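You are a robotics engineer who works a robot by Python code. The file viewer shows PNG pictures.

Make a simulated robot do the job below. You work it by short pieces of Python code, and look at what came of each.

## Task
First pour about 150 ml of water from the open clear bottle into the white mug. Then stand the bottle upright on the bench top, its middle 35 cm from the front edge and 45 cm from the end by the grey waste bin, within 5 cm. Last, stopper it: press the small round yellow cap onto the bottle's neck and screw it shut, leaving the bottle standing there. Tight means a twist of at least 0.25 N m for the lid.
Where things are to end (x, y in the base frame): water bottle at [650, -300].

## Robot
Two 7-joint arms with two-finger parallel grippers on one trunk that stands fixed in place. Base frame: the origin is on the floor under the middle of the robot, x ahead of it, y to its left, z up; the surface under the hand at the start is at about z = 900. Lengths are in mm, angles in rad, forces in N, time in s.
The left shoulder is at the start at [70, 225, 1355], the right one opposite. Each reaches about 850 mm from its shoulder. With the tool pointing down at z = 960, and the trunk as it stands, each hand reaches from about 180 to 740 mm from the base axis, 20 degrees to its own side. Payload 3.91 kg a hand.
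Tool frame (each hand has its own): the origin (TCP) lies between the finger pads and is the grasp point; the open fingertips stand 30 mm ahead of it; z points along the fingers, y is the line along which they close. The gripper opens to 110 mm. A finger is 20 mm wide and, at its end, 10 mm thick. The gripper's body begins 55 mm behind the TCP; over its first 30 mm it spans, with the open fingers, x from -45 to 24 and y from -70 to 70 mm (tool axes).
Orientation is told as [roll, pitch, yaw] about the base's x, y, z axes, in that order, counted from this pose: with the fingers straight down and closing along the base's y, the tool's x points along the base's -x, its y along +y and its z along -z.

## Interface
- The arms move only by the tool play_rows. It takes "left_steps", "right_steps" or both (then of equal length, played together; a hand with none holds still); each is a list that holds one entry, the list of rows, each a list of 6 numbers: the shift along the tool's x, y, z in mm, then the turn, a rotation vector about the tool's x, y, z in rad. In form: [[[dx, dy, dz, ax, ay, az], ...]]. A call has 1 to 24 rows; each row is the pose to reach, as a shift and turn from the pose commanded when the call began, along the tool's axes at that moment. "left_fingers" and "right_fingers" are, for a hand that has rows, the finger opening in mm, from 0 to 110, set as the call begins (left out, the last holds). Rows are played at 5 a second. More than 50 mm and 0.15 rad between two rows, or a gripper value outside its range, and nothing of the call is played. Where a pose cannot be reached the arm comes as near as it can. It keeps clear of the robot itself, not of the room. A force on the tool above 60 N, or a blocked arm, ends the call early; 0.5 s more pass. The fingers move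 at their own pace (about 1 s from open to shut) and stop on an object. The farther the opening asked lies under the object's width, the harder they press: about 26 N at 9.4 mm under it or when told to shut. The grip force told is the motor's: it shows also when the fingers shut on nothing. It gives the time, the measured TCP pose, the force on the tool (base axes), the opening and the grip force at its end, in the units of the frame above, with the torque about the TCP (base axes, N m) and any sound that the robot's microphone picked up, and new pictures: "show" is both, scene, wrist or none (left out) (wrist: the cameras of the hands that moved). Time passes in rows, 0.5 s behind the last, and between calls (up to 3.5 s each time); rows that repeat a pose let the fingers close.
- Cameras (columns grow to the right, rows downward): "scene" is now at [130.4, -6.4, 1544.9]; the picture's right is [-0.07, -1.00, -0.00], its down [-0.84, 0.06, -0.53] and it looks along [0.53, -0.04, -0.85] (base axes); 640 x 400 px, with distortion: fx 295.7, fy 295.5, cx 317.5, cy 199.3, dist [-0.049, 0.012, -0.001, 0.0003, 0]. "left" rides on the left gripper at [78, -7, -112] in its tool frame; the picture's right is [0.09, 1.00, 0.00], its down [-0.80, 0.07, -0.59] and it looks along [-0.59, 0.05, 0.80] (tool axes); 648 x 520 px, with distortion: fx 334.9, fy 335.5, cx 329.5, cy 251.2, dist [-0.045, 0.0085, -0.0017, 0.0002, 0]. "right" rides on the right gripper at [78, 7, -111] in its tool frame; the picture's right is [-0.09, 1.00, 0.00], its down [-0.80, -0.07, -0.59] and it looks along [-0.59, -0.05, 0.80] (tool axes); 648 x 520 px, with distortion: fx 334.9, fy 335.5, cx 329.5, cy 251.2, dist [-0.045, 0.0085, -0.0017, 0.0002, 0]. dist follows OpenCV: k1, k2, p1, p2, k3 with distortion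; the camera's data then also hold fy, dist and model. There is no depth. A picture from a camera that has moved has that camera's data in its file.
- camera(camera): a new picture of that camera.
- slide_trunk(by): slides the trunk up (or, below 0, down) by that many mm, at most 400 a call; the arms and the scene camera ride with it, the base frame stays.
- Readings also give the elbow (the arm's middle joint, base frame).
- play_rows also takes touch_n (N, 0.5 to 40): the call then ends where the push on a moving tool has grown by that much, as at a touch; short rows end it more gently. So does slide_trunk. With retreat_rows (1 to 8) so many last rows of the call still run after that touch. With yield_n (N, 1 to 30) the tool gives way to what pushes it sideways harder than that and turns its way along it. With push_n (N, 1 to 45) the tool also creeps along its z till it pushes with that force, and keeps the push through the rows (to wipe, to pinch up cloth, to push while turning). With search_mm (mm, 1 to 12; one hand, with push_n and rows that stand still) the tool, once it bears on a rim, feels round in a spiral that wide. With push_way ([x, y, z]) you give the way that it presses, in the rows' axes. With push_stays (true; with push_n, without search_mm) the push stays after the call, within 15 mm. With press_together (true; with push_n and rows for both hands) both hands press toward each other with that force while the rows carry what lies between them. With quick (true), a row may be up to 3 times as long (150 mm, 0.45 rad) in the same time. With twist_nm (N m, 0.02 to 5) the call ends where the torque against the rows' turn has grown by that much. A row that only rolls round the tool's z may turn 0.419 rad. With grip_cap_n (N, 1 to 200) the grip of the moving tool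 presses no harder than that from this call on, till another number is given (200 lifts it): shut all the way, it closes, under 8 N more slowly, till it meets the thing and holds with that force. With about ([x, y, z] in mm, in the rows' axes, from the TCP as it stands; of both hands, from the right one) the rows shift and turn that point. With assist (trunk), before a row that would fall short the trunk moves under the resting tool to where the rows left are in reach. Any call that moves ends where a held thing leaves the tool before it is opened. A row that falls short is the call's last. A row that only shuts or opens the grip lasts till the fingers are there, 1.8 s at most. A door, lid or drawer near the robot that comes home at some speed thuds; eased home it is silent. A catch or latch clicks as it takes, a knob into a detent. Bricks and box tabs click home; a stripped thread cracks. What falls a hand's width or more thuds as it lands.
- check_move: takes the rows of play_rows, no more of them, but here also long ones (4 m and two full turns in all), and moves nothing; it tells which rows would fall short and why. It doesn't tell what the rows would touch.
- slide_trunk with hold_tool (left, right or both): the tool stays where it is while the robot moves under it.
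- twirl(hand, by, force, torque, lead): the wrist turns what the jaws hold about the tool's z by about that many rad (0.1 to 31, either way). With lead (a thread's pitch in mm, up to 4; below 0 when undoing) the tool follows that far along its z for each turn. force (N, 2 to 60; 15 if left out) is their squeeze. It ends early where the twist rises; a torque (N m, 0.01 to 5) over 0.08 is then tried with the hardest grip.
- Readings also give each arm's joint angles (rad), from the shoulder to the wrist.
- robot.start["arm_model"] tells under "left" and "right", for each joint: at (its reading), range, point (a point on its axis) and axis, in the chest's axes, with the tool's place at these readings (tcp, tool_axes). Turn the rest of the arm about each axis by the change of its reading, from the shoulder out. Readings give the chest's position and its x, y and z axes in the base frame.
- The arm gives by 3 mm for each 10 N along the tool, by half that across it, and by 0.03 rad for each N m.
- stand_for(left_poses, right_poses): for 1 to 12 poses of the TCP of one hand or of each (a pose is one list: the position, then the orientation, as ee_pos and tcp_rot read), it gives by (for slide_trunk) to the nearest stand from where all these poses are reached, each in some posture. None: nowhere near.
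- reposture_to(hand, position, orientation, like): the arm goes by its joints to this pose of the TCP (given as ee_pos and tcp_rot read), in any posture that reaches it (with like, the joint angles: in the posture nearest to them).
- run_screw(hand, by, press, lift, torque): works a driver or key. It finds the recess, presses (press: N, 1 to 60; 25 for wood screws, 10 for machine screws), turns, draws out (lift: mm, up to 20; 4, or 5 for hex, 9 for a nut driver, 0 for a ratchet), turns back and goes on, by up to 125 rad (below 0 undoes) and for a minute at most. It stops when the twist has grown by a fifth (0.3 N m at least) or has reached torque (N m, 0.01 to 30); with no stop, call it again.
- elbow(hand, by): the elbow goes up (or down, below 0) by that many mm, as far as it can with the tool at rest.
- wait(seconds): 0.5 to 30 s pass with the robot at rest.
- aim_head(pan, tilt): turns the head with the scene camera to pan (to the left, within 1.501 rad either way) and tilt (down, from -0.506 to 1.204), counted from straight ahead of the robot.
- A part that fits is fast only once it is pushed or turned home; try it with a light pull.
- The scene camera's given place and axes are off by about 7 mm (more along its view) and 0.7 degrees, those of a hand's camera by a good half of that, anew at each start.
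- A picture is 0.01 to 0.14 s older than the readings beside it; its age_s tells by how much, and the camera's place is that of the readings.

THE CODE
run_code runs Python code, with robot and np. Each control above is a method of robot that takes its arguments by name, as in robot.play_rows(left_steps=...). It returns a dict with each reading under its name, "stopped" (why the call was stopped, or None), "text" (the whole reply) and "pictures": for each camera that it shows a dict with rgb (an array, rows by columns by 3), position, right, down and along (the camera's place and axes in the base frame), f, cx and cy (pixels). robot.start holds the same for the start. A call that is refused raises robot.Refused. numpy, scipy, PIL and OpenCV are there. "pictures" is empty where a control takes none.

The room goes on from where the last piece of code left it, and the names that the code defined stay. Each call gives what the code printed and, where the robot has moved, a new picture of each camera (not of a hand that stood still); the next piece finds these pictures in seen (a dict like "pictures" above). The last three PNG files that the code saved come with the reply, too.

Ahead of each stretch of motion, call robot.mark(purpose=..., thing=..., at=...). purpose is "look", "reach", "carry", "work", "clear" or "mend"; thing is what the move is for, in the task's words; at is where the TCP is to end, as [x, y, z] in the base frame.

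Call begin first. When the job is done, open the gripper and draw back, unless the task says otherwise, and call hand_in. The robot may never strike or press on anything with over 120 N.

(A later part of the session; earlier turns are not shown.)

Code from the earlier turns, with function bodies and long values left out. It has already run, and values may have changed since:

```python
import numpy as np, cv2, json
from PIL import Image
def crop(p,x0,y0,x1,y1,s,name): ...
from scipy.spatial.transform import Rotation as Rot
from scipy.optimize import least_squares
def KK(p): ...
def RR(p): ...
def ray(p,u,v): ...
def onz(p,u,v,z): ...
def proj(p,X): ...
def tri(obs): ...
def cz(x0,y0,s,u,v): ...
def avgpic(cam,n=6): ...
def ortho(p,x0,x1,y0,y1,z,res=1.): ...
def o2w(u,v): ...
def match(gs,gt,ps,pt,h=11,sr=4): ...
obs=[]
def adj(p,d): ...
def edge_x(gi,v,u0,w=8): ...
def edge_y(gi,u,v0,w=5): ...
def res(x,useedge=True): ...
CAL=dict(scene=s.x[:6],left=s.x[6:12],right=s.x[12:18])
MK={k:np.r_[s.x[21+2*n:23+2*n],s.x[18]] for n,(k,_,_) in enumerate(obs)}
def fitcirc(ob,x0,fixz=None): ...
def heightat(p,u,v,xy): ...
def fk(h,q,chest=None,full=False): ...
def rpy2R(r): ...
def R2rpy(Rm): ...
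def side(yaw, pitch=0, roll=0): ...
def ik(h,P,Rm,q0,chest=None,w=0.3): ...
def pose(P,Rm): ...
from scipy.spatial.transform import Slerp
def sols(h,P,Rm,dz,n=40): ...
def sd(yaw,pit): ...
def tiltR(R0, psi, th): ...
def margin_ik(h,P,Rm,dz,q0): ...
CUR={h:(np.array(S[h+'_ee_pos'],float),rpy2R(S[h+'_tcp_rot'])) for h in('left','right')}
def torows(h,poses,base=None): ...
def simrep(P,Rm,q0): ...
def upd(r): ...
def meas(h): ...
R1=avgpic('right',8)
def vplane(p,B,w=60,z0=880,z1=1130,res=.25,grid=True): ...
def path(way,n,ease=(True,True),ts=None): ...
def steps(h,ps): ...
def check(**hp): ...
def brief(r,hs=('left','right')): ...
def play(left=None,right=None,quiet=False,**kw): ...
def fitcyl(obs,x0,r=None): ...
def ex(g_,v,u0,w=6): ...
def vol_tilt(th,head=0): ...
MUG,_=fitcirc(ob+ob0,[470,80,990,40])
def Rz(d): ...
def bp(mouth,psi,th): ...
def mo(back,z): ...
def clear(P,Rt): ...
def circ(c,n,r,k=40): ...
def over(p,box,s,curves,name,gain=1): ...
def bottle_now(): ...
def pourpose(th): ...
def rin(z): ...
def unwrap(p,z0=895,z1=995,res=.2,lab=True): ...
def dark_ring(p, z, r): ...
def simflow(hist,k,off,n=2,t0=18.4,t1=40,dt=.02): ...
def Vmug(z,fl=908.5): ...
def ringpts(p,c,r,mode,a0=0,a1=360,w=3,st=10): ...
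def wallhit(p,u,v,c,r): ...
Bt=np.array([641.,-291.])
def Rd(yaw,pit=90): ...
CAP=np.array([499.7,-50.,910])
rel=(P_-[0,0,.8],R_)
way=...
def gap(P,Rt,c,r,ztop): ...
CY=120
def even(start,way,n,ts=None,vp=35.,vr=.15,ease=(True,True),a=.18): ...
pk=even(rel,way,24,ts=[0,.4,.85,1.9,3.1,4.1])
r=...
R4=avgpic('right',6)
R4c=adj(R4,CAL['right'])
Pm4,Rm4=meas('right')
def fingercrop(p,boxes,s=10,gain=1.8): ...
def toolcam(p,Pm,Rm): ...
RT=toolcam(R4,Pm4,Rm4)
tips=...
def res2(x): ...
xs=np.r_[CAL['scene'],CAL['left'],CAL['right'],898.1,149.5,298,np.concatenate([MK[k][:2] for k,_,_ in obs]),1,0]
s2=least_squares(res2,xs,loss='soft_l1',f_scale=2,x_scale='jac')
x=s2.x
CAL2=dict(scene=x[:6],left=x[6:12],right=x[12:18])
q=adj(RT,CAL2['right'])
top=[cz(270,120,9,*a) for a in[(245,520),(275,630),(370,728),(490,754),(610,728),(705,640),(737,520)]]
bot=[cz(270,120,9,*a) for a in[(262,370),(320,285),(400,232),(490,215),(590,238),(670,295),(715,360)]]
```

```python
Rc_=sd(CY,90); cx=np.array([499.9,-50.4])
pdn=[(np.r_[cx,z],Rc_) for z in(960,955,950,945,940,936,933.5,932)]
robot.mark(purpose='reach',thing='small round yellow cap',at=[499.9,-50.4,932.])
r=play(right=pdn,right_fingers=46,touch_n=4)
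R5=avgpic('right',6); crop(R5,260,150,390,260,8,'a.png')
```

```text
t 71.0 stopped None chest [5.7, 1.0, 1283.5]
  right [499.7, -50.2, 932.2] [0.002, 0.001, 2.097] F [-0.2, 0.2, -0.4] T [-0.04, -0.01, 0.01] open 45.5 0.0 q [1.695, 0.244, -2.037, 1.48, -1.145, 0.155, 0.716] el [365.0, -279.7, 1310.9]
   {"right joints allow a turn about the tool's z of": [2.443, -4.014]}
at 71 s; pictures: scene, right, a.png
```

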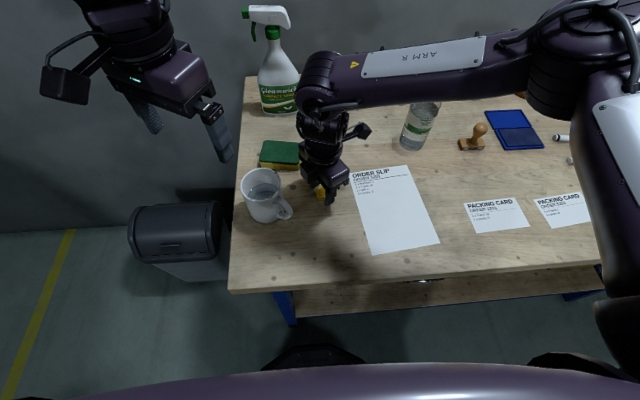

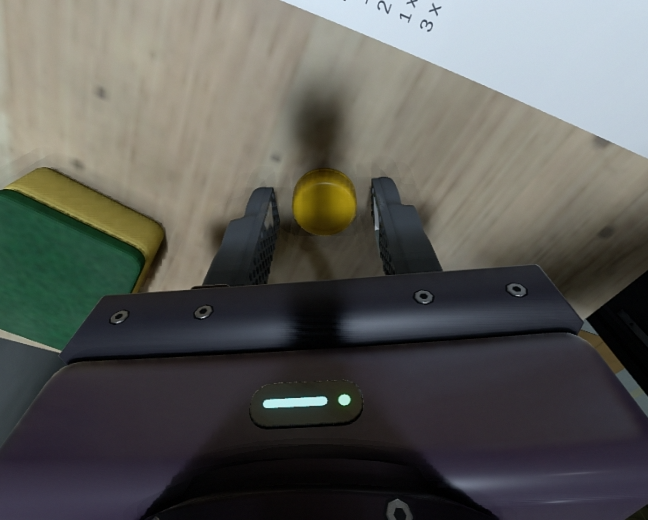

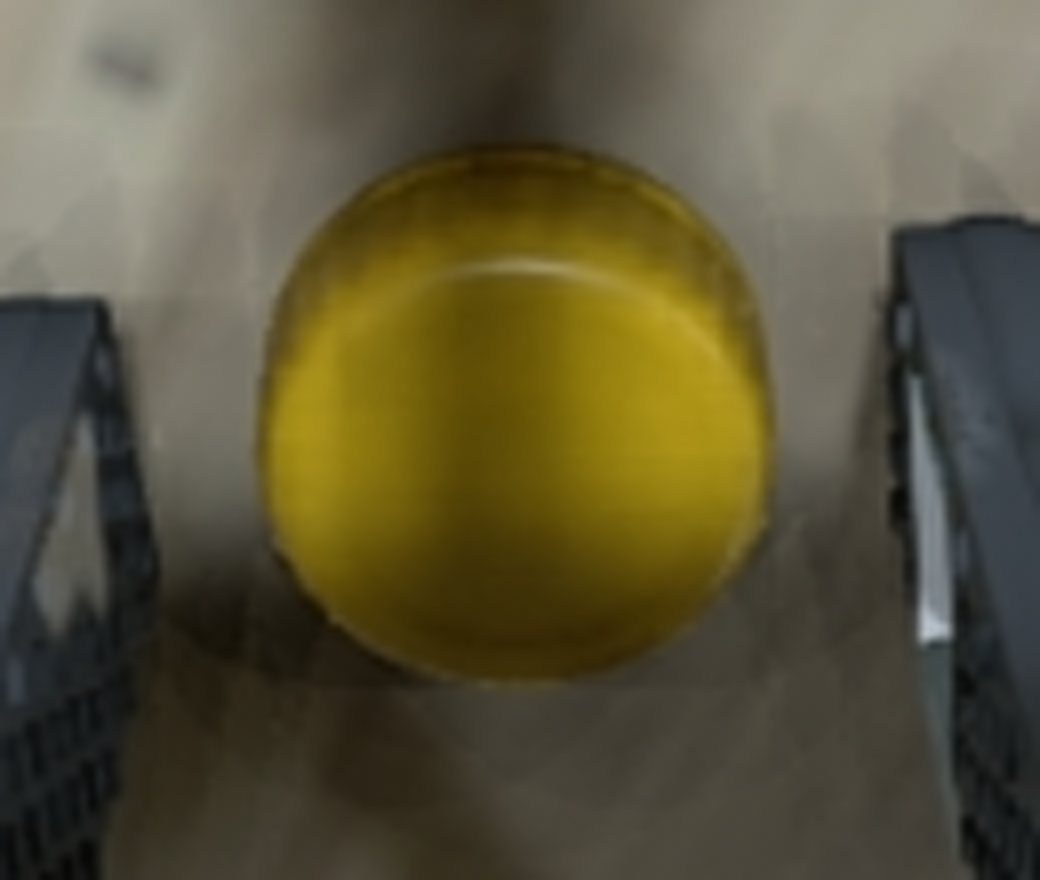

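```python
Pm5,Rm5=meas('right'); print(toolcam(R5,Pm5,Rm5)['position'],R4['position']-R5['position'],Pm4-Pm5)
RTc=adj(RT,CAL2['right'])
print('tips pred',proj(RTc,[[9.6,-22.75,29.2],[-9.6,-22.75,29.2],[9.6,22.75,29.2]]),'seen',cz(260,150,8,103,300),cz(260,150,8,160,580),cz(260,150,8,895,231))
top5=[cz(260,150,8,*a) for a in[(258,440),(280,555),(370,650),(515,686),(660,640),(750,550),(776,440)]]
bot5=[cz(260,150,8,*a) for a in[(275,320),(325,222),(410,163),(515,143),(620,165),(705,222),(755,300)]]
def capfit(top,bot,r,cam=None):
    cam=cam or RTc
    def f(y): return [np.hypot(*(onz(cam,*uv,y[2])[:2]-y[:2]))-r for uv in top]+[np.hypot(*(onz(cam,*uv,y[3])[:2]-y[:2]))-r for uv in bot]
    s=least_squares(f,[0,0,25,38]); return s.x,np.abs(s.fun).max()
for r_ in(14.5,15,15.25,15.5): print(r_,capfit(top,bot,r_),capfit(top5,bot5,r_))
```

```text
[  78.96    4.85 -112.11] [-2.8 -1.9 33.6] [-1.3  0.  32. ]
tips pred [[273.84 186.54]
 [280.7  221.54]
 [370.45 178.45]] seen (272.4375, 187.0625) (279.5625, 222.0625) (371.4375, 178.4375)
14.5 (array([  60.48,    6.41, -116.62, -116.62]), np.float64(8.016769470486906e-10)) (array([ 3.61,  0.47, 15.46, 26.28]), np.float64(0.33921128802025))
15 (array([  59.98,    6.37, -116.62, -116.62]), np.float64(4.851230528402084e-10)) (array([ 1.16,  0.22, 20.01, 31.21]), np.float64(0.3509082289623606))
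15.25 (array([  59.73,    6.35, -116.62, -116.62]), np.float64(3.8773251276325027e-10)) (array([-0.07,  0.09, 22.29, 33.67]), np.float64(0.3567566919195446))
15.5 (array([  59.48,    6.33, -116.62, -116.62]), np.float64(3.028741701882609e-10)) (array([-1.3 , -0.03, 24.57, 36.14]), np.float64(0.362605166340046))
at 71 s; pictures: none, as the robot has not moved
```

```python
r=play(right=[CUR['right']]*2,right_fingers=0,grip_cap_n=200)
R6=avgpic('right',6); crop(R6,260,150,390,260,8,'a.png')
Bm=np.array([640.5,-290.5]); SY=268
wr=[CUR['right'],(np.array([501,-53,975.]),sd(126,90)),(np.array([525,-100,1085.]),sd(165,90)),(np.array([585,-205,1160.]),sd(220,90)),(np.r_[Bm,1165.],sd(SY,90))]
pr=even(CUR['right'],wr,24,vp=30)
LY,LP=-43,22; aL=np.array([np.cos(np.radians(LY)),np.sin(np.radians(LY)),0]); GL=np.r_[Bm,1000]-5*aL
wl=[CUR['left'],(np.array([450,20,1140.]),sd(-38,62)),(GL-150*aL+[0,0,40],sd(LY,32)),(GL-70*aL+[0,0,7],sd(LY,LP+1)),(GL,sd(LY,LP))]
pl=[CUR['left']]*4+even(CUR['left'],wl,20,a=.3)
def spheres(P,Rt): return [(P+Rt@c,r_) for c,r_ in[([0,50,10],25),([0,-50,10],25),([-10,45,-80],45),([-10,-45,-80],45),([0,0,-150],55),([0,0,-200],60),([78,0,-111],35)]]
print([round(min(np.linalg.norm(a-b)-ra-rb for a,ra in spheres(*p) for b,rb in spheres(*q))) for p,q in zip(pl,pr)])
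print([gap(*p,MUG[:2],45,994)[0] for p in pl]); print([gap(*p,Bm,32.5,1112)[0] for p in pr])
check(left=pl,right=pr)
```

```text
t 72.0 stopped None chest [5.5, 0.8, 1283.6]
  right [499.9, -50.2, 932.5] [0.004, -0.001, 2.097] F [0.2, 1.5, 1.5] T [0.03, 0.02, -0.03] open 30.5 25.8 q [1.695, 0.243, -2.037, 1.475, -1.147, 0.161, 0.712] el [365.0, -279.7, 1310.9]
   {'left_mean force': [0.18, -0.19, 0.02], 'right_mean force': [0.16, 0.42, 0.56], "right joints allow a turn about the tool's z of": [2.443, -4.014]}
[95, 93, 90, 85, 82, 81, 81, 74, 63, 58, 55, 52, 43, 41, 44, 38, 37, 42, 52, 57, 55, 54, 53, 52]
[169, 169, 169, 169, 166, 162, 153, 141, 130, 118, 105, 98, 102, 104, 91, 89, 96, 103, 118, 138, 160, 179, 193, 199]
[149, 146, 142, 136, 129, 124, 123, 125, 126, 113, 104, 87, 69, 51, 37, 25, 19, 20, 21, 22, 23, 23, 25, 27]
{'left': (np.float64(33.5), 0.109), 'right': (np.float64(24.0), 0.129)} every row is in reach
at 72 s; pictures: scene, right, a.png
```

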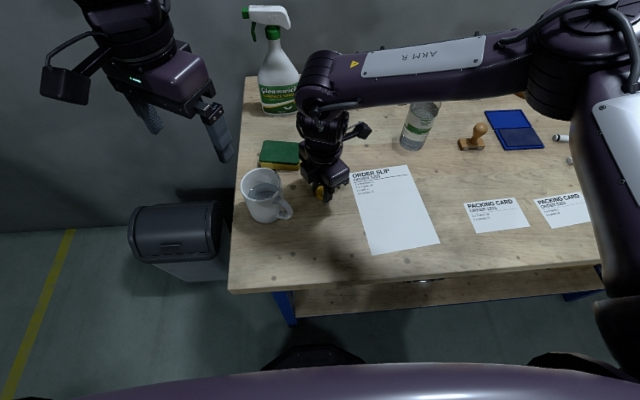

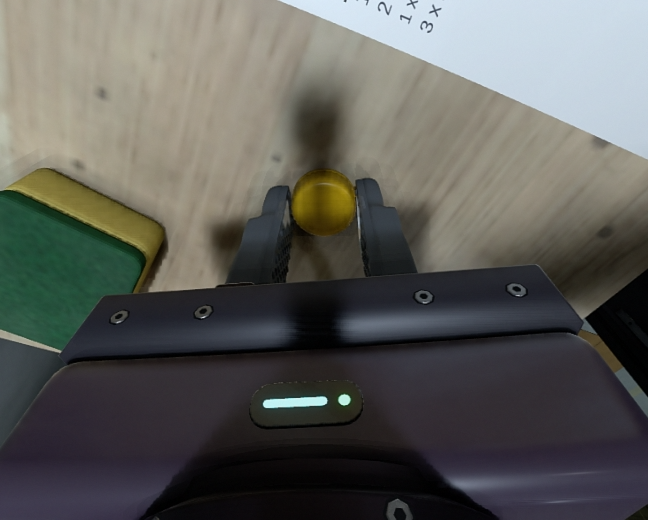

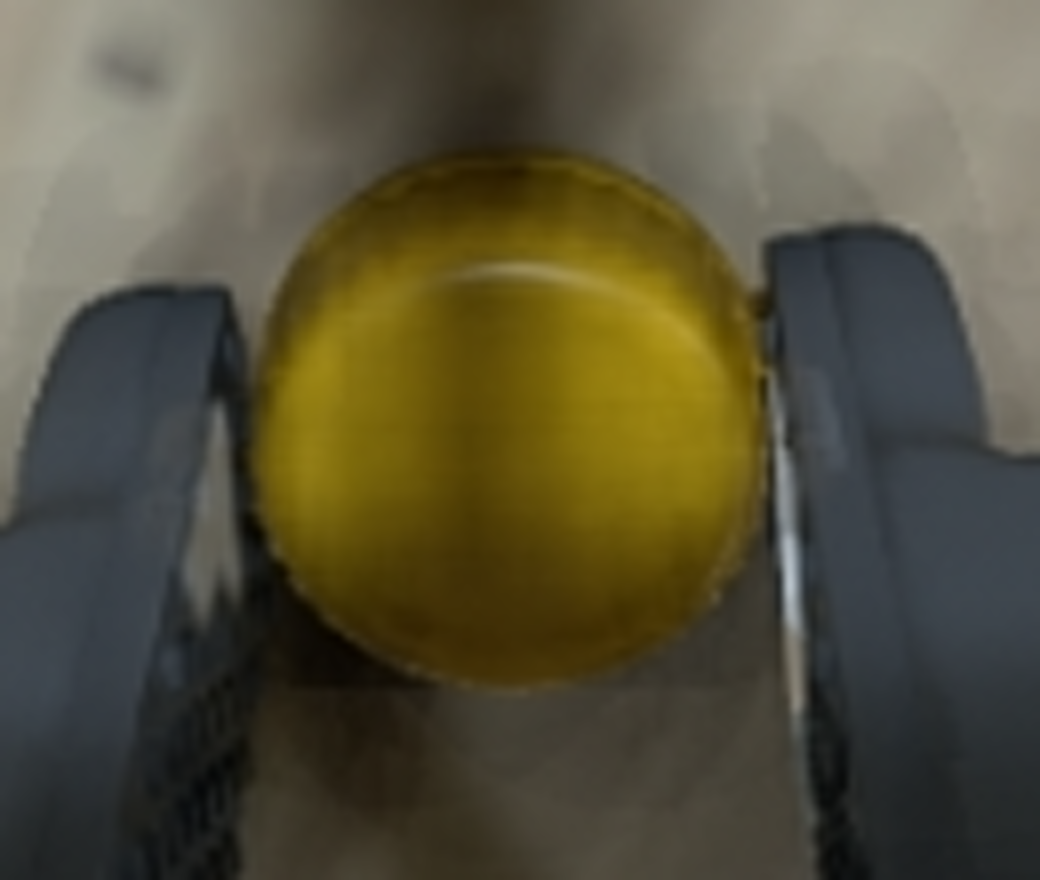

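```python
robot.mark(purpose='carry',thing='small round yellow cap',at=[float(Bm[0]),float(Bm[1]),1165.])
r=play(left=pl,right=pr)
```

```text
t 78.0 stopped None chest [6.1, -2.4, 1281.2]
  left [637.9, -285.8, 999.0] [0.021, -1.185, -0.767] F [0.2, 0.5, 0.6] T [0.03, 0.01, -0.01] open 110.2 0.0 q [1.388, -0.278, -2.033, 0.852, -0.038, -0.363, 1.866] el [348.7, 124.8, 1222.6]
  right [640.0, -292.0, 1166.6] [-0.003, 0.004, -1.604] F [0.4, -0.7, 0.2] T [0.01, -0.03, 0.02] open 30.5 25.8 q [2.114, 0.246, -2.539, 0.799, -1.388, 0.929, -2.731] el [328.2, -287.4, 1419.2]
   {"left joints allow a turn about the tool's z of": [0.524, -2.094], "right joints allow a turn about the tool's z of": [5.76, -0.175]}
at 78 s; pictures: scene, right, left
```

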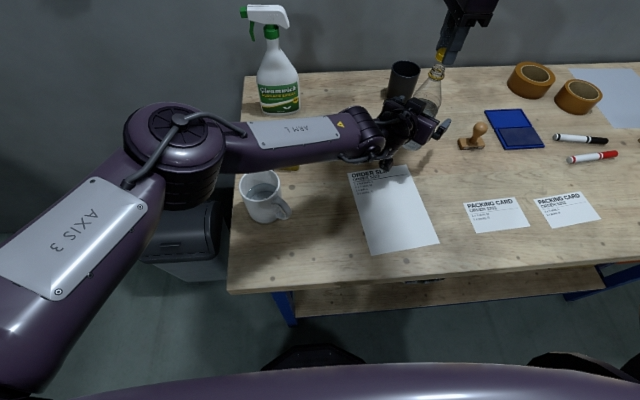

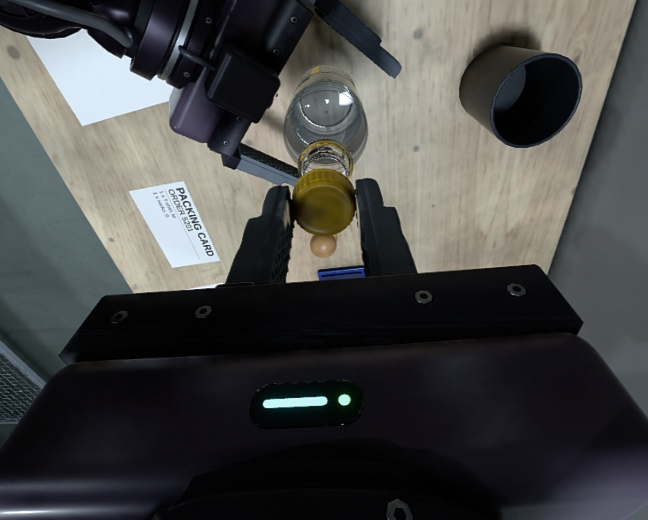

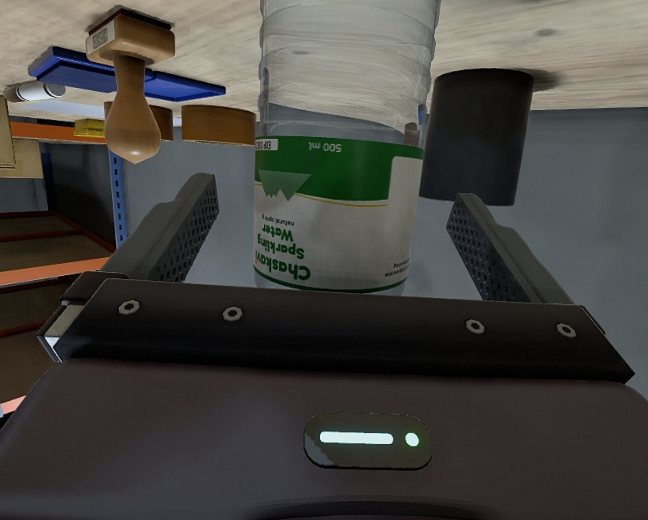

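```python
L7=avgpic('left',6); R7=avgpic('right',6); sc7=avgpic('scene',8); PmL,RmL=meas('left')
Image.fromarray(fingercrop(L7,[(185,165),(435,180)])).save('a.png')
crop(R7,280,125,370,245,9,'b.png')
gL=L7['rgb'].astype(float).sum(2)
eL=[(ex(gL,v,u),v) for v,u in[(160,255),(200,254),(240,254),(170,421),(195,418),(235,412)]]; print(eL)
crop(L7,200,120,480,300,4,'c.png')
```

```text
[(np.float64(254.71226927252985), 160), (np.float64(253.61764705882354), 200), (np.float64(257.5891927083333), 240), (np.float64(421.35122282608694), 170), (np.float64(418.4842454394693), 195), (np.float64(411.7482993197279), 235)]
at 78 s; pictures: a.png, b.png, c.png
```

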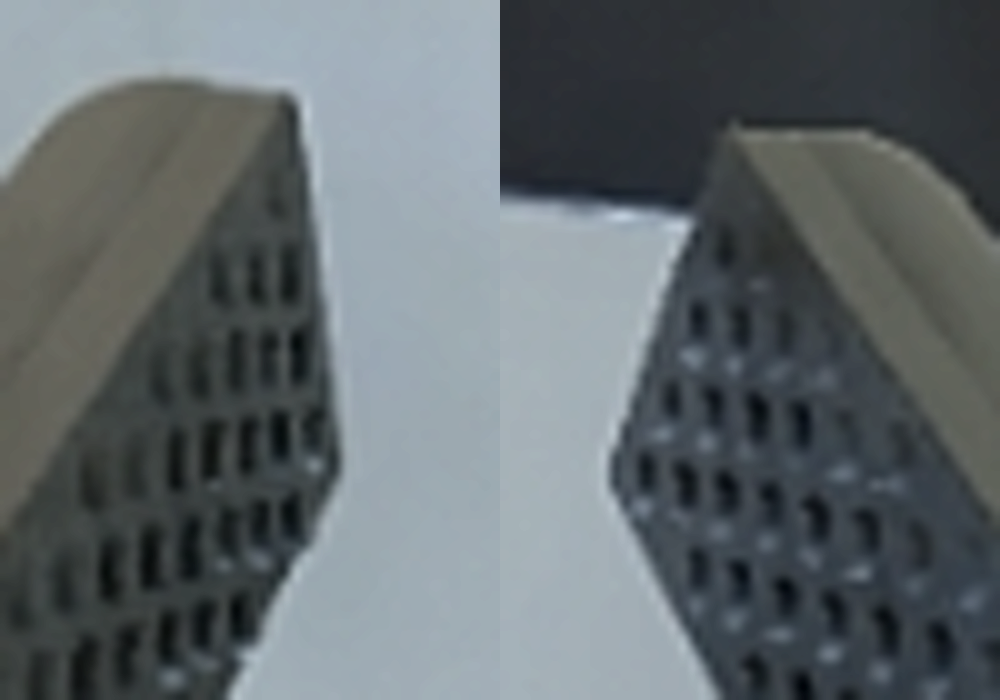

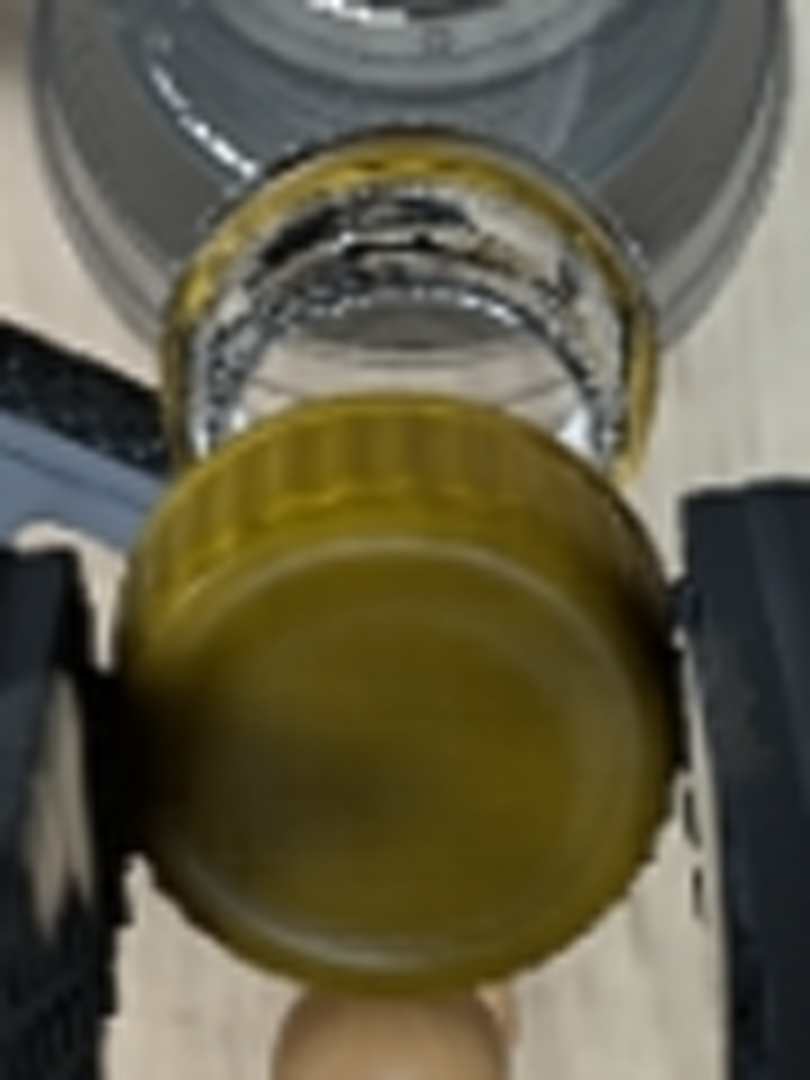

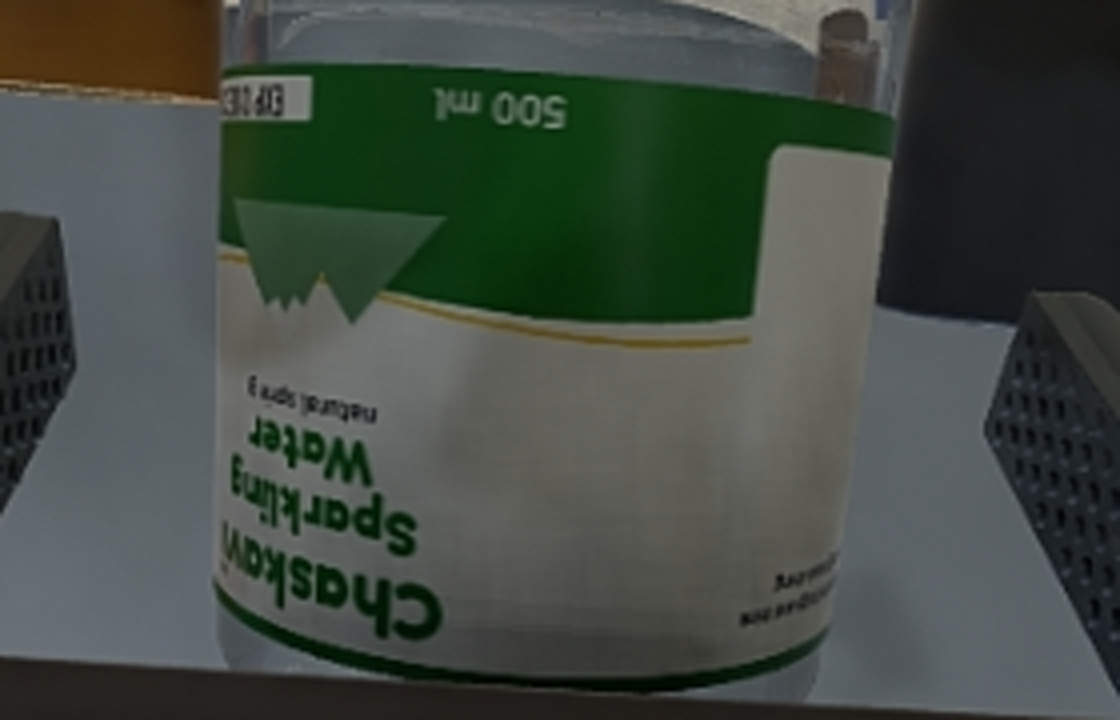

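```python
LT=toolcam(L7,PmL,RmL); LT['position']=np.array([78,-7,-112.])
tl=[([9.6,-55,29.2],cz(185,165,10,295,95)),([-9.6,-55,29.2],cz(185,165,10,342,470)),([9.6,55,29.2],cz(435,180,10,230,128)),([-9.6,55,29.2],cz(435,180,10,110,478))]
s=least_squares(lambda d:np.r_[np.concatenate([(proj(adj(LT,d),X)[0]-uv)/.4 for X,uv in tl]),d[:3]/3,d[3:]/.005],np.zeros(6),x_scale='jac'); print(s.x[:3],np.degrees(s.x[3:]),s.fun[:8])
def worldcam(ct,Pm,Rm,rgb=None):
    q=dict(ct); q['position']=Rm@ct['position']+Pm
    for k in('right','down','along'): q[k]=Rm@ct[k]
    if rgb is not None: q['rgb']=rgb
    return q
LTc=adj(LT,s.x); Lw=worldcam(LTc,PmL,RmL)
b,e=fitcyl([(Lw,*q) for q in[(254.7,160),(253.6,200),(253.2,255),(421.35,170),(418.5,195),(411.7,235)]],[640,-290],32.4); print(b,e,'tool',RmL.T@(np.r_[b,PmL[2]]-PmL),'y tilt',np.degrees(RmL[2,1]))
PmR,RmR=meas('right')
ring=[cz(280,125,9,*a) for a in[(165,400),(178,305),(235,210),(320,150),(410,133),(500,152),(590,215),(645,300),(657,400),(640,470)]]
for dz_ in(63,66,69): print(dz_,fitcirc([(RTc,*uv) for uv in ring],[0,0,dz_,16],dz_))
topc=[cz(280,125,9,*a) for a in[(160,880),(270,968),(400,998),(530,965),(630,880)]]; botc=[cz(280,125,9,*a) for a in[(135,560),(190,478),(280,418),(400,393),(520,418),(610,480),(660,560)]]
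print(capfit(topc,botc,15.25))
over(adj(sc7,CAL['scene']),(415,35,470,100),15,[circ(PmR+RmR@[0,0,33.7],[0,0,1],15.25),circ([640.2,-290.3,1098],[0,0,1],16.5)],'a.png',1.5)
```

```text
[-2.64  1.58  4.69] [-0.14 -0.14  0.41] [ 0.02 -0.69  0.25  0.23 -0.3  -0.13 -0.03  0.71]
[ 643.13 -292.61] [-0.09  0.1  -0.01  0.11  0.24 -0.36] tool [-3.19 -1.44  7.84] y tilt 0.45273161391389394
63 (array([ 3.45,  1.05, 63.  , 15.4 ]), np.float64(0.22336539664551047))
66 (array([ 2.26,  0.94, 66.  , 15.66]), np.float64(0.22709601317202477))
69 (array([ 1.06,  0.83, 69.  , 15.92]), np.float64(0.23082659443696762))
(array([-0.68, -0.1 , 23.44, 34.22]), np.float64(0.38665984552553745))
at 78 s; pictures: a.png
```

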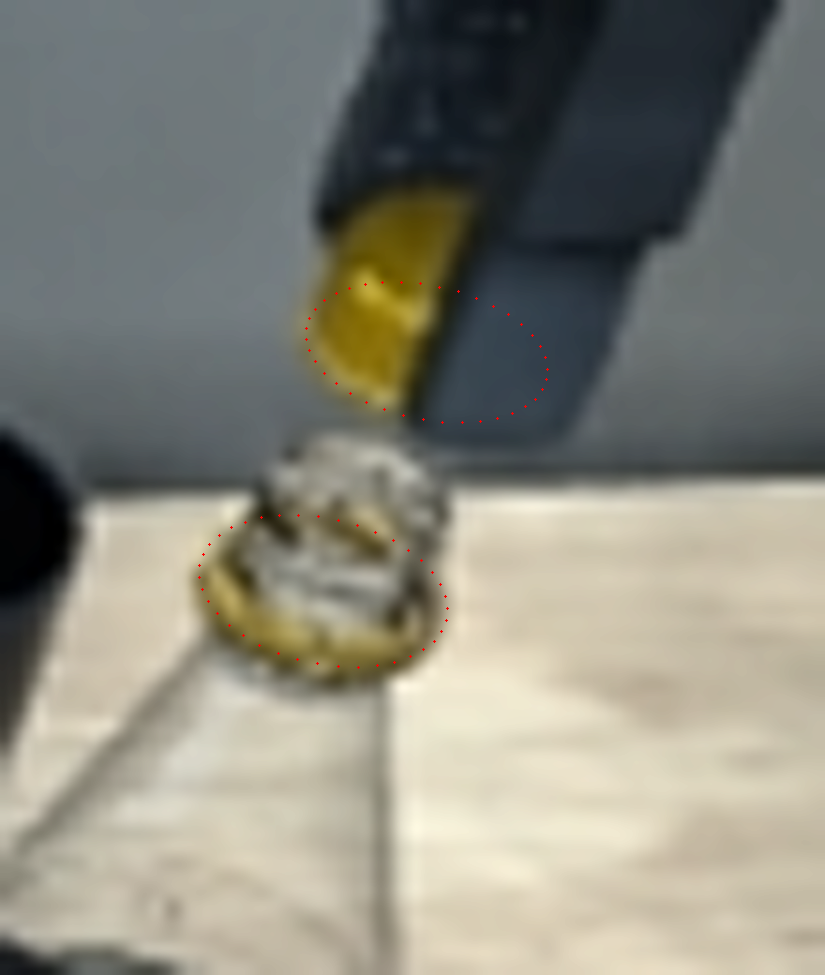

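```python
P_,R_=CUR['left']; Rn=Rot.from_rotvec(-aL*np.radians(.35)).as_matrix()@R_
print('y tilt change',np.degrees(Rn[2,1]-R_[2,1]))
if Rn[2,1]>R_[2,1]: Rn=Rot.from_rotvec(aL*np.radians(.35)).as_matrix()@R_
GL2=(P_+R_@[0,-1.4,0]+1*aL,Rn)
robot.mark(purpose='reach',thing='water bottle',at=[float(a) for a in GL2[0]])
r=play(left=[GL2]*3,left_fingers=0,grip_cap_n=20); brief(r,('right',))
R8=avgpic('right',6); sc8=avgpic('scene',8); crop(R8,280,125,370,245,9,'b.png')
PmR,RmR=meas('right')
over(adj(sc8,CAL['scene']),(415,35,470,100),15,[circ(PmR+RmR@[0,0,33.7],[0,0,1],15.25),circ([640.2,-290.3,1098],[0,0,1],16.5)],'a.png',1.5)
```

```text
y tilt change -0.34999782325874906
t 79.0 stopped None chest [6.3, -2.4, 1281.2]
  left [637.6, -286.7, 997.3] [0.001, -1.187, -0.749] F [-0.7, -0.3, 0.8] T [0.01, -0.03, 0.02] open 88.7 0.0 q [1.381, -0.284, -2.03, 0.84, -0.035, -0.358, 1.864] el [349.3, 125.2, 1218.1]
   {'left_mean force': [0.01, -0.16, 0.01], 'right_mean force': [-0.05, -0.1, -0.09], "left joints allow a turn about the tool's z of": [0.524, -1.92]}
t 79.0 stopped None chest [6.3, -2.4, 1281.2]
  right [640.3, -291.7, 1166.6] [-0.003, 0.004, -1.602] F [-0.4, -0.1, -0.1] T [-0.04, 0.0, -0.02] open 30.5 26.0 q [2.114, 0.246, -2.539, 0.799, -1.386, 0.93, -2.731] el [328.2, -287.4, 1419.2]
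   {'left_mean force': [0.01, -0.16, 0.01], 'right_mean force': [-0.05, -0.1, -0.09], "left joints allow a turn about the tool's z of": [0.524, -1.92]}
at 80 s; pictures: scene, left, b.png, a.png
```

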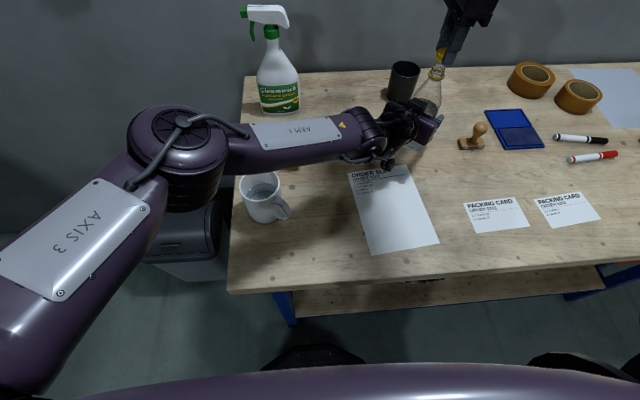

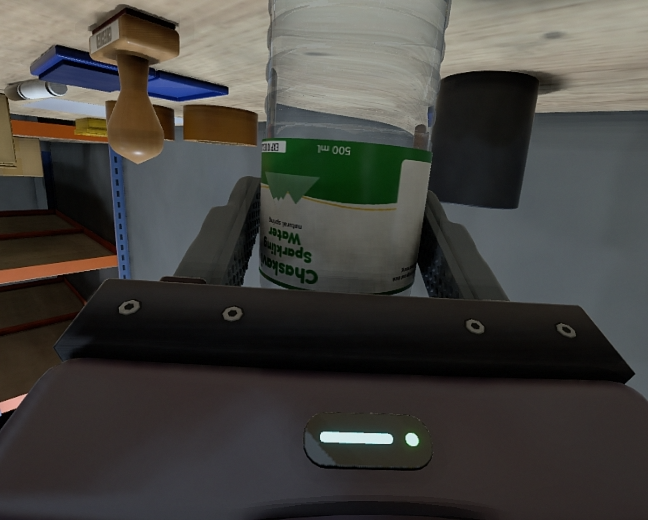

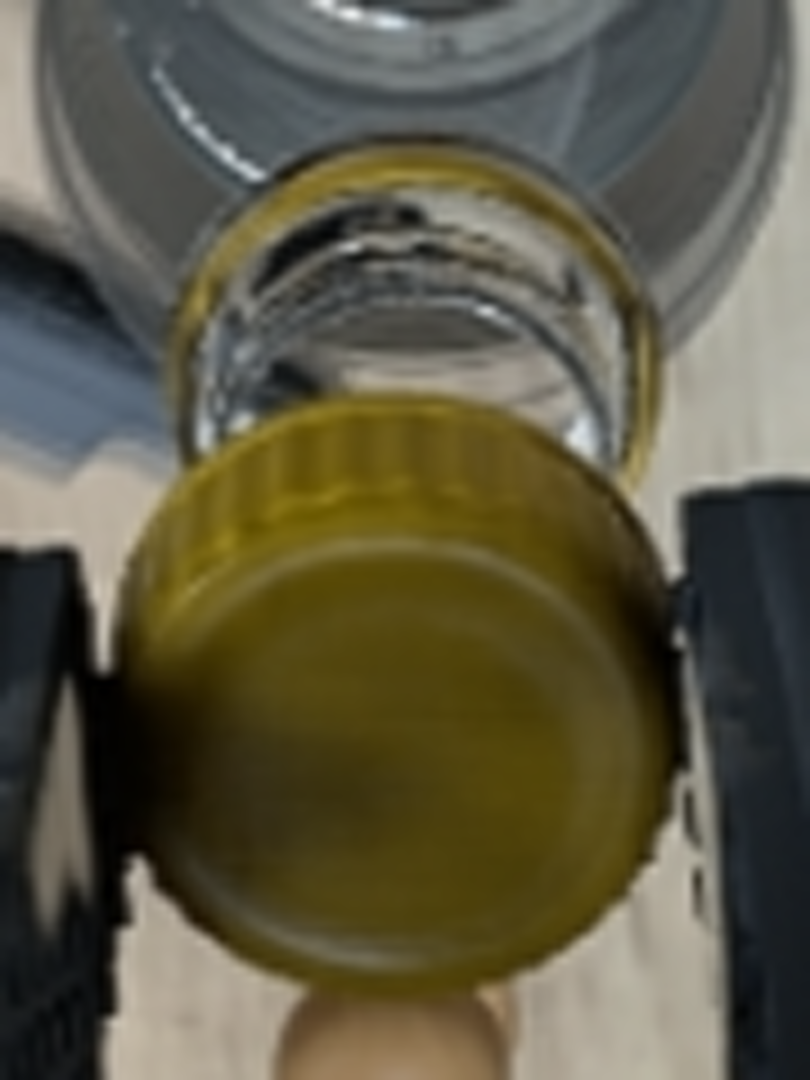

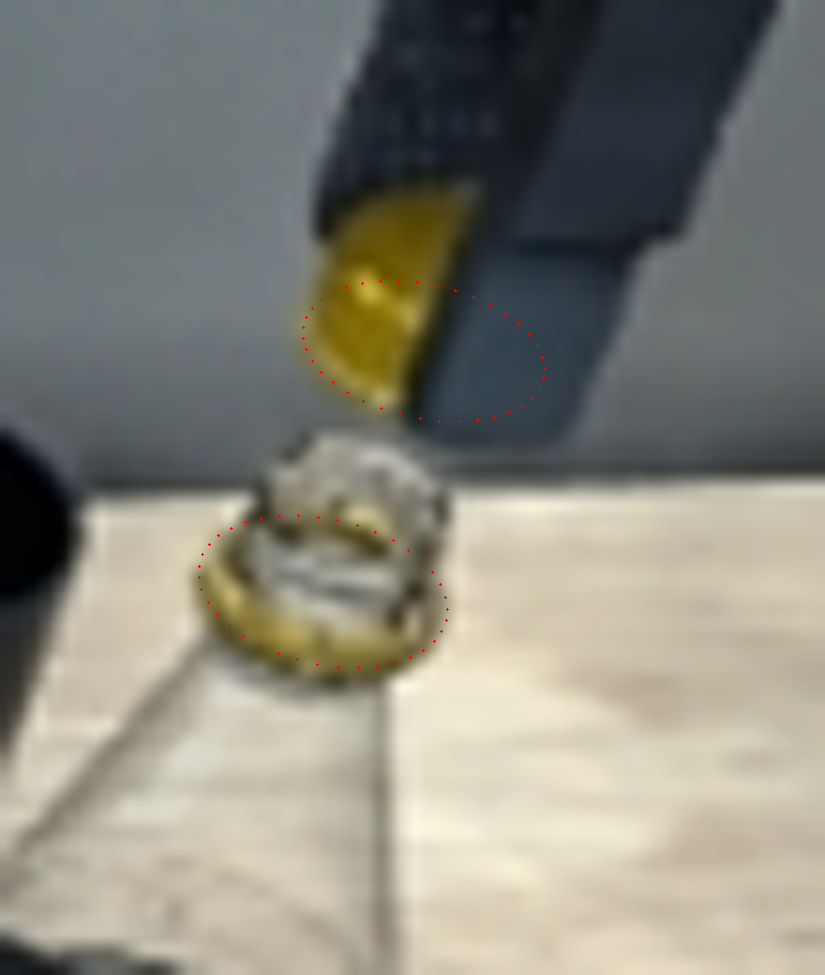

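```python
r=upd(robot.wait(seconds=.5)); brief(r)
R9=avgpic('right',6)
def yel(p): a=p['rgb'].astype(np.float32); return (a[...,0]+a[...,1])/2-a[...,2]
def yedge(p,c,r,angs,w=2.5):
    from scipy.ndimage import gaussian_filter1d as gf
    g_=yel(p); out=[]
    for a in np.radians(angs):
        rs=np.arange(r-w,r+w,.05); uv=proj(RTc,np.c_[c[0]+rs*np.cos(a),c[1]+rs*np.sin(a),np.full(len(rs),c[2])]).astype(np.float32)
        v=gf(cv2.remap(g_,uv[None,:,0],uv[None,:,1],cv2.INTER_CUBIC)[0],5); k=np.gradient(v).argmin(); out.append(tuple(uv[k]))
    return out
for nm,p in(('R7',R7),('R9',R9)):
    e=yedge(p,[.5,1,70],16,np.arange(-100,101,10))
    print(nm,[fitcirc([(RTc,*uv) for uv in e],[0,0,z,16],z) for z in(68,71)])
crop(R9,280,125,370,245,9,'b.png')
```

```text
t 80.2 stopped None chest [6.5, -2.6, 1281.2]
  left [637.6, -286.7, 997.8] [-0.003, -1.183, -0.747] F [-0.4, -0.3, -0.9] T [-0.02, 0.03, -0.01] open 60.6 14.9 q [1.384, -0.281, -2.026, 0.845, -0.044, -0.358, 1.866] el [348.8, 124.3, 1217.7]
  right [640.4, -291.8, 1166.5] [-0.003, 0.004, -1.602] F [0.0, -0.1, 0.6] T [-0.01, -0.01, 0.02] open 30.5 25.7 q [2.114, 0.246, -2.539, 0.799, -1.388, 0.929, -2.731] el [328.2, -287.4, 1419.2]
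   {'left_mean force': [0.14, -0.27, 0.01], 'right_mean force': [-0.07, 0.28, -0.06]}
R7 [(array([ 0.69,  0.49, 68.  , 16.  ]), np.float64(0.24111041316463222)), (array([-0.52,  0.37, 71.  , 16.26]), np.float64(0.24502828005116584))]
R9 [(array([ 0.27, -0.47, 68.  , 15.88]), np.float64(0.33007671476067024)), (array([-0.95, -0.61, 71.  , 16.14]), np.float64(0.33544030994521634))]
at 80 s; pictures: scene, b.png
```

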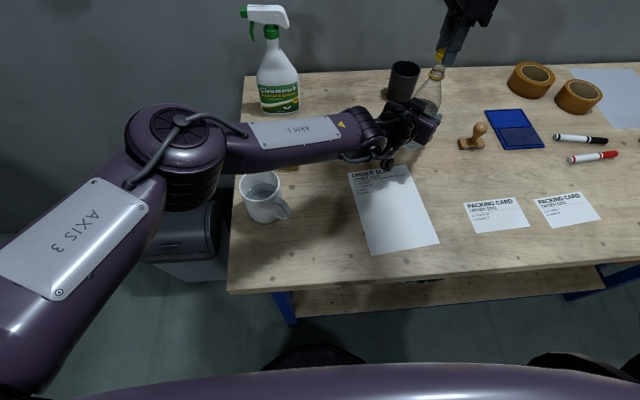

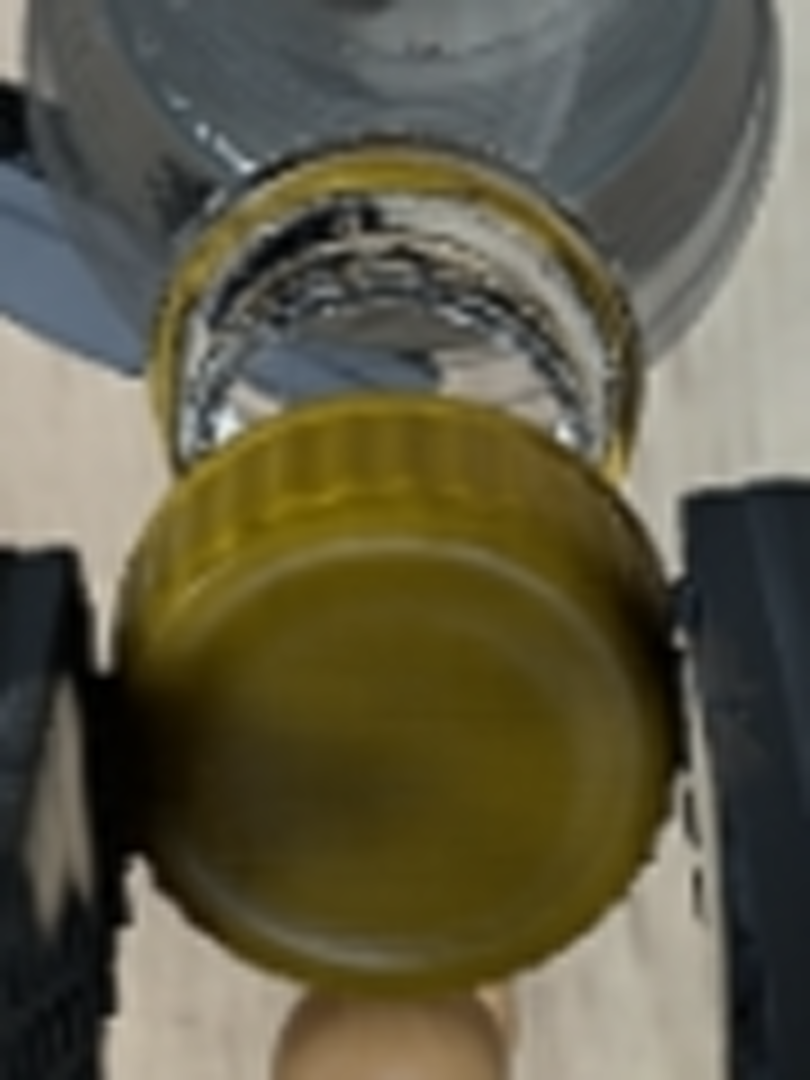

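```python
P_,R_=CUR['right']; base=P_+R_@[0,-.45,0]
pdn=[(base-[0,0,d],R_) for d in(4,9,14,18,21,23,25,27,29,31,33,35)]
robot.mark(purpose='work',thing='small round yellow cap',at=[float(base[0]),float(base[1]),1136.])
r=play(right=pdn,touch_n=5); brief(r,('left',))
R10=avgpic('right',6); sc10=avgpic('scene',8); crop(R10,280,135,370,245,9,'b.png'); crop(sc10,410,40,470,100,15,'a.png')
```

```text
t 82.8 stopped stopped in row 11 (right hand): the force on the tool changed by as much as was asked; the commanded pose now lies on the row's line, as far along as the tool got chest [6.5, -2.3, 1283.5]
  right [640.5, -291.5, 1139.0] [0.002, 0.004, -1.604] F [-0.6, -0.1, -0.2] T [-0.05, 0.0, -0.01] open 30.5 26.0 q [2.091, 0.295, -2.499, 0.88, -1.304, 0.853, -2.642] el [332.3, -299.5, 1417.0]
   {"right joints allow a turn about the tool's z of": [5.76, -0.349], 'stopped in row 11 (right hand)': "the force on the tool changed by as much as was asked; the commanded pose now lies on the row's line, as far along as the tool got"}
t 82.8 stopped stopped in row 11 (right hand): the force on the tool changed by as much as was asked; the commanded pose now lies on the row's line, as far along as the tool got chest [6.5, -2.3, 1283.5]
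  left [637.9, -286.9, 997.7] [0.004, -1.188, -0.751] F [0.8, 0.1, 1.2] T [-0.04, 0.06, 0.0] open 60.1 17.7 q [1.374, -0.288, -2.032, 0.831, -0.03, -0.356, 1.859] el [346.8, 125.0, 1218.8]
   {"right joints allow a turn about the tool's z of": [5.76, -0.349], 'stopped in row 11 (right hand)': "the force on the tool changed by as much as was asked; the commanded pose now lies on the row's line, as far along as the tool got"}
at 83 s; pictures: scene, right, b.png, a.png
```

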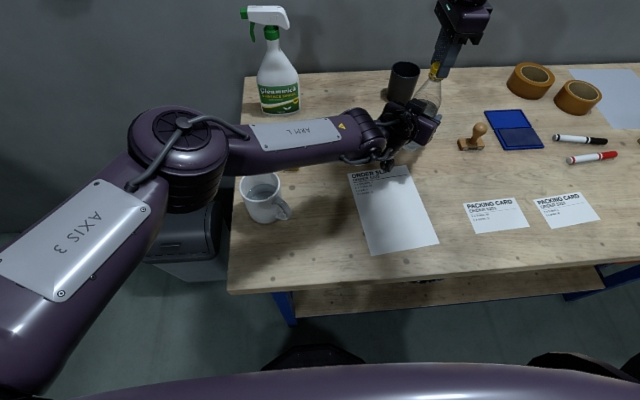

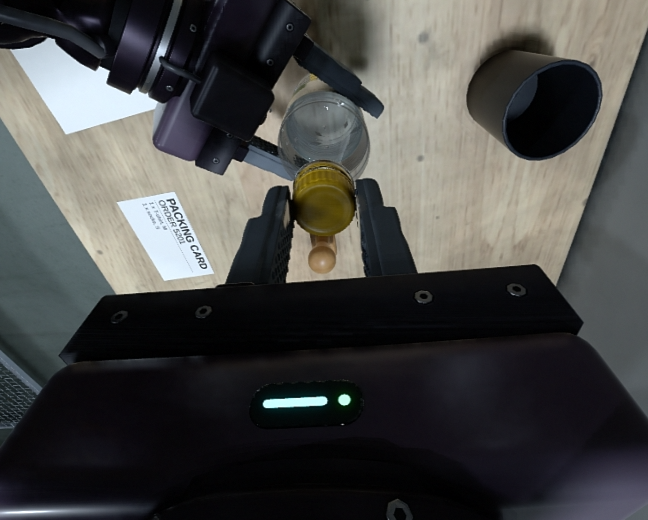

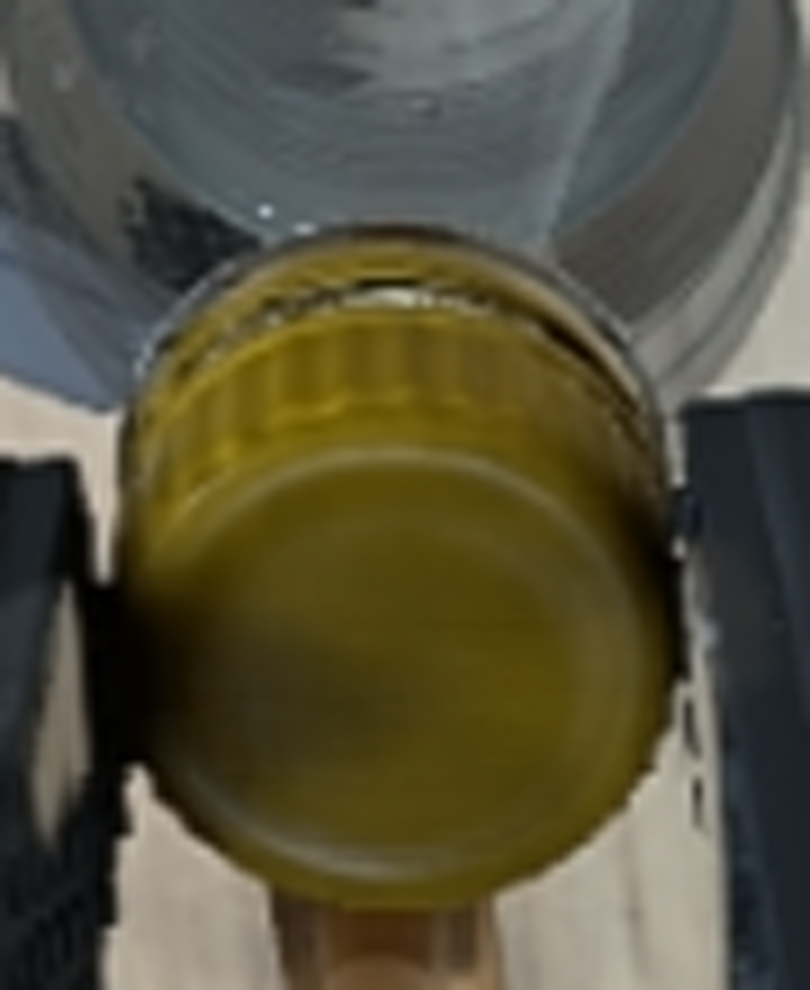

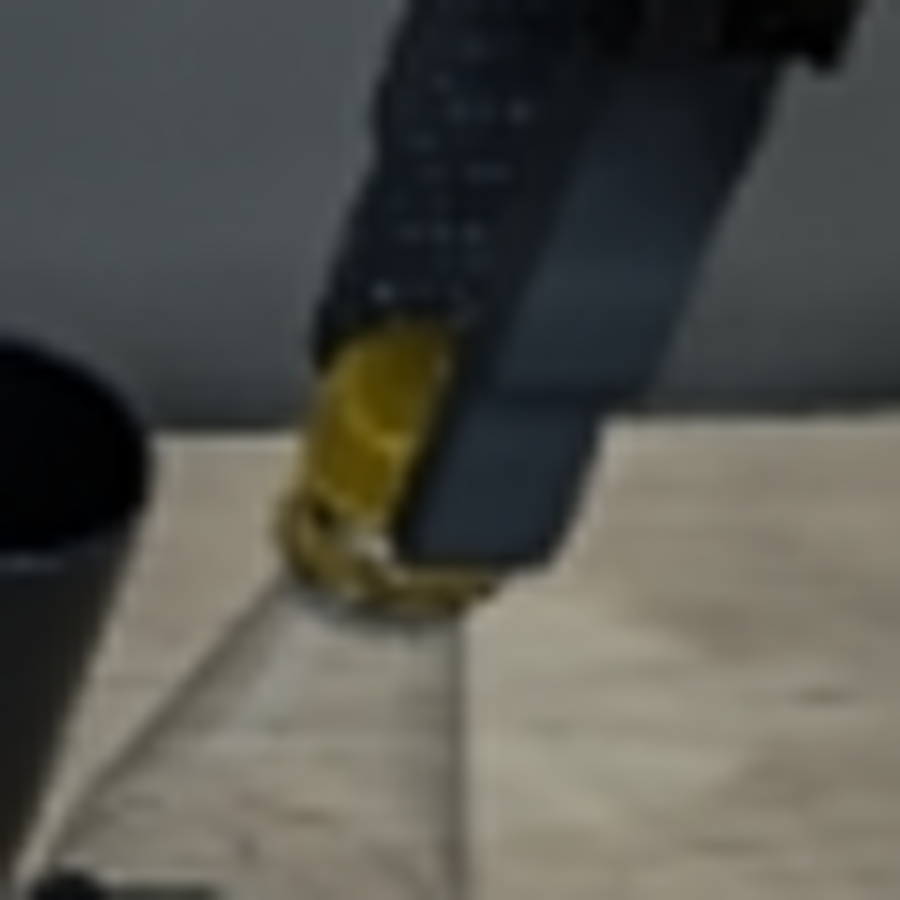

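```python
inc=[0,0,.06,.12,.18]+[.22]*16+[.18,.15,.12]
ang=np.cumsum(inc); print(ang[-1],len(ang))
robot.mark(purpose='work',thing='small round yellow cap',at=[640.5,-291.5,1135.])
r=upd(robot.play_rows(right_steps=[[[0,0,0,0,0,float(a)] for a in ang]],push_n=10,twist_nm=.2)); print(r['text'])
R11=avgpic('right',4); sc11=avgpic('scene',8); crop(R11,280,135,370,245,9,'b.png'); crop(sc11,410,40,470,100,15,'a.png')
```

```text
4.330000000000002 24
t: 88.1
left_ee_pos: [637.9, -287.0, 997.7]
left_tcp_rot: [0.0, -1.186, -0.756]
left_wrist_force: [-1.5, 1.4, 0.2]
left_torque: [0.01, 0.03, -0.14]
left_opening: 60.1
left_grasp_force: 17.2
left_joint angles: [1.372, -0.291, -2.032, 0.82, -0.031, -0.346, 1.857]
left_elbow: [345.3, 121.0, 1220.5]
right_ee_pos: [639.5, -292.1, 1135.4]
right_tcp_rot: [0.006, -0.003, 0.351]
right_wrist_force: [-0.8, 0.2, 9.8]
right_torque: [-0.02, 0.15, 0.18]
right_opening: 30.5
right_grasp_force: 26.6
right_joint angles: [1.993, 0.321, -2.283, 0.75, -1.489, 0.684, 1.532]
right_elbow: [339.0, -305.5, 1389.5]
right joints allow a turn about the tool's z of: [1.396, -4.712]
trunk travel left (down, up): [-779.0, 161.0]
chest position: [5.3, -3.1, 1284.3]
chest axes: [[1.0, 0.0, -0.0043], [0.0, 1.0, 0.0011], [0.0043, -0.0011, 1.0]]
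head pan, tilt: [-0.072, 1.004]
at 88 s; pictures: scene, right, b.png, a.png
```

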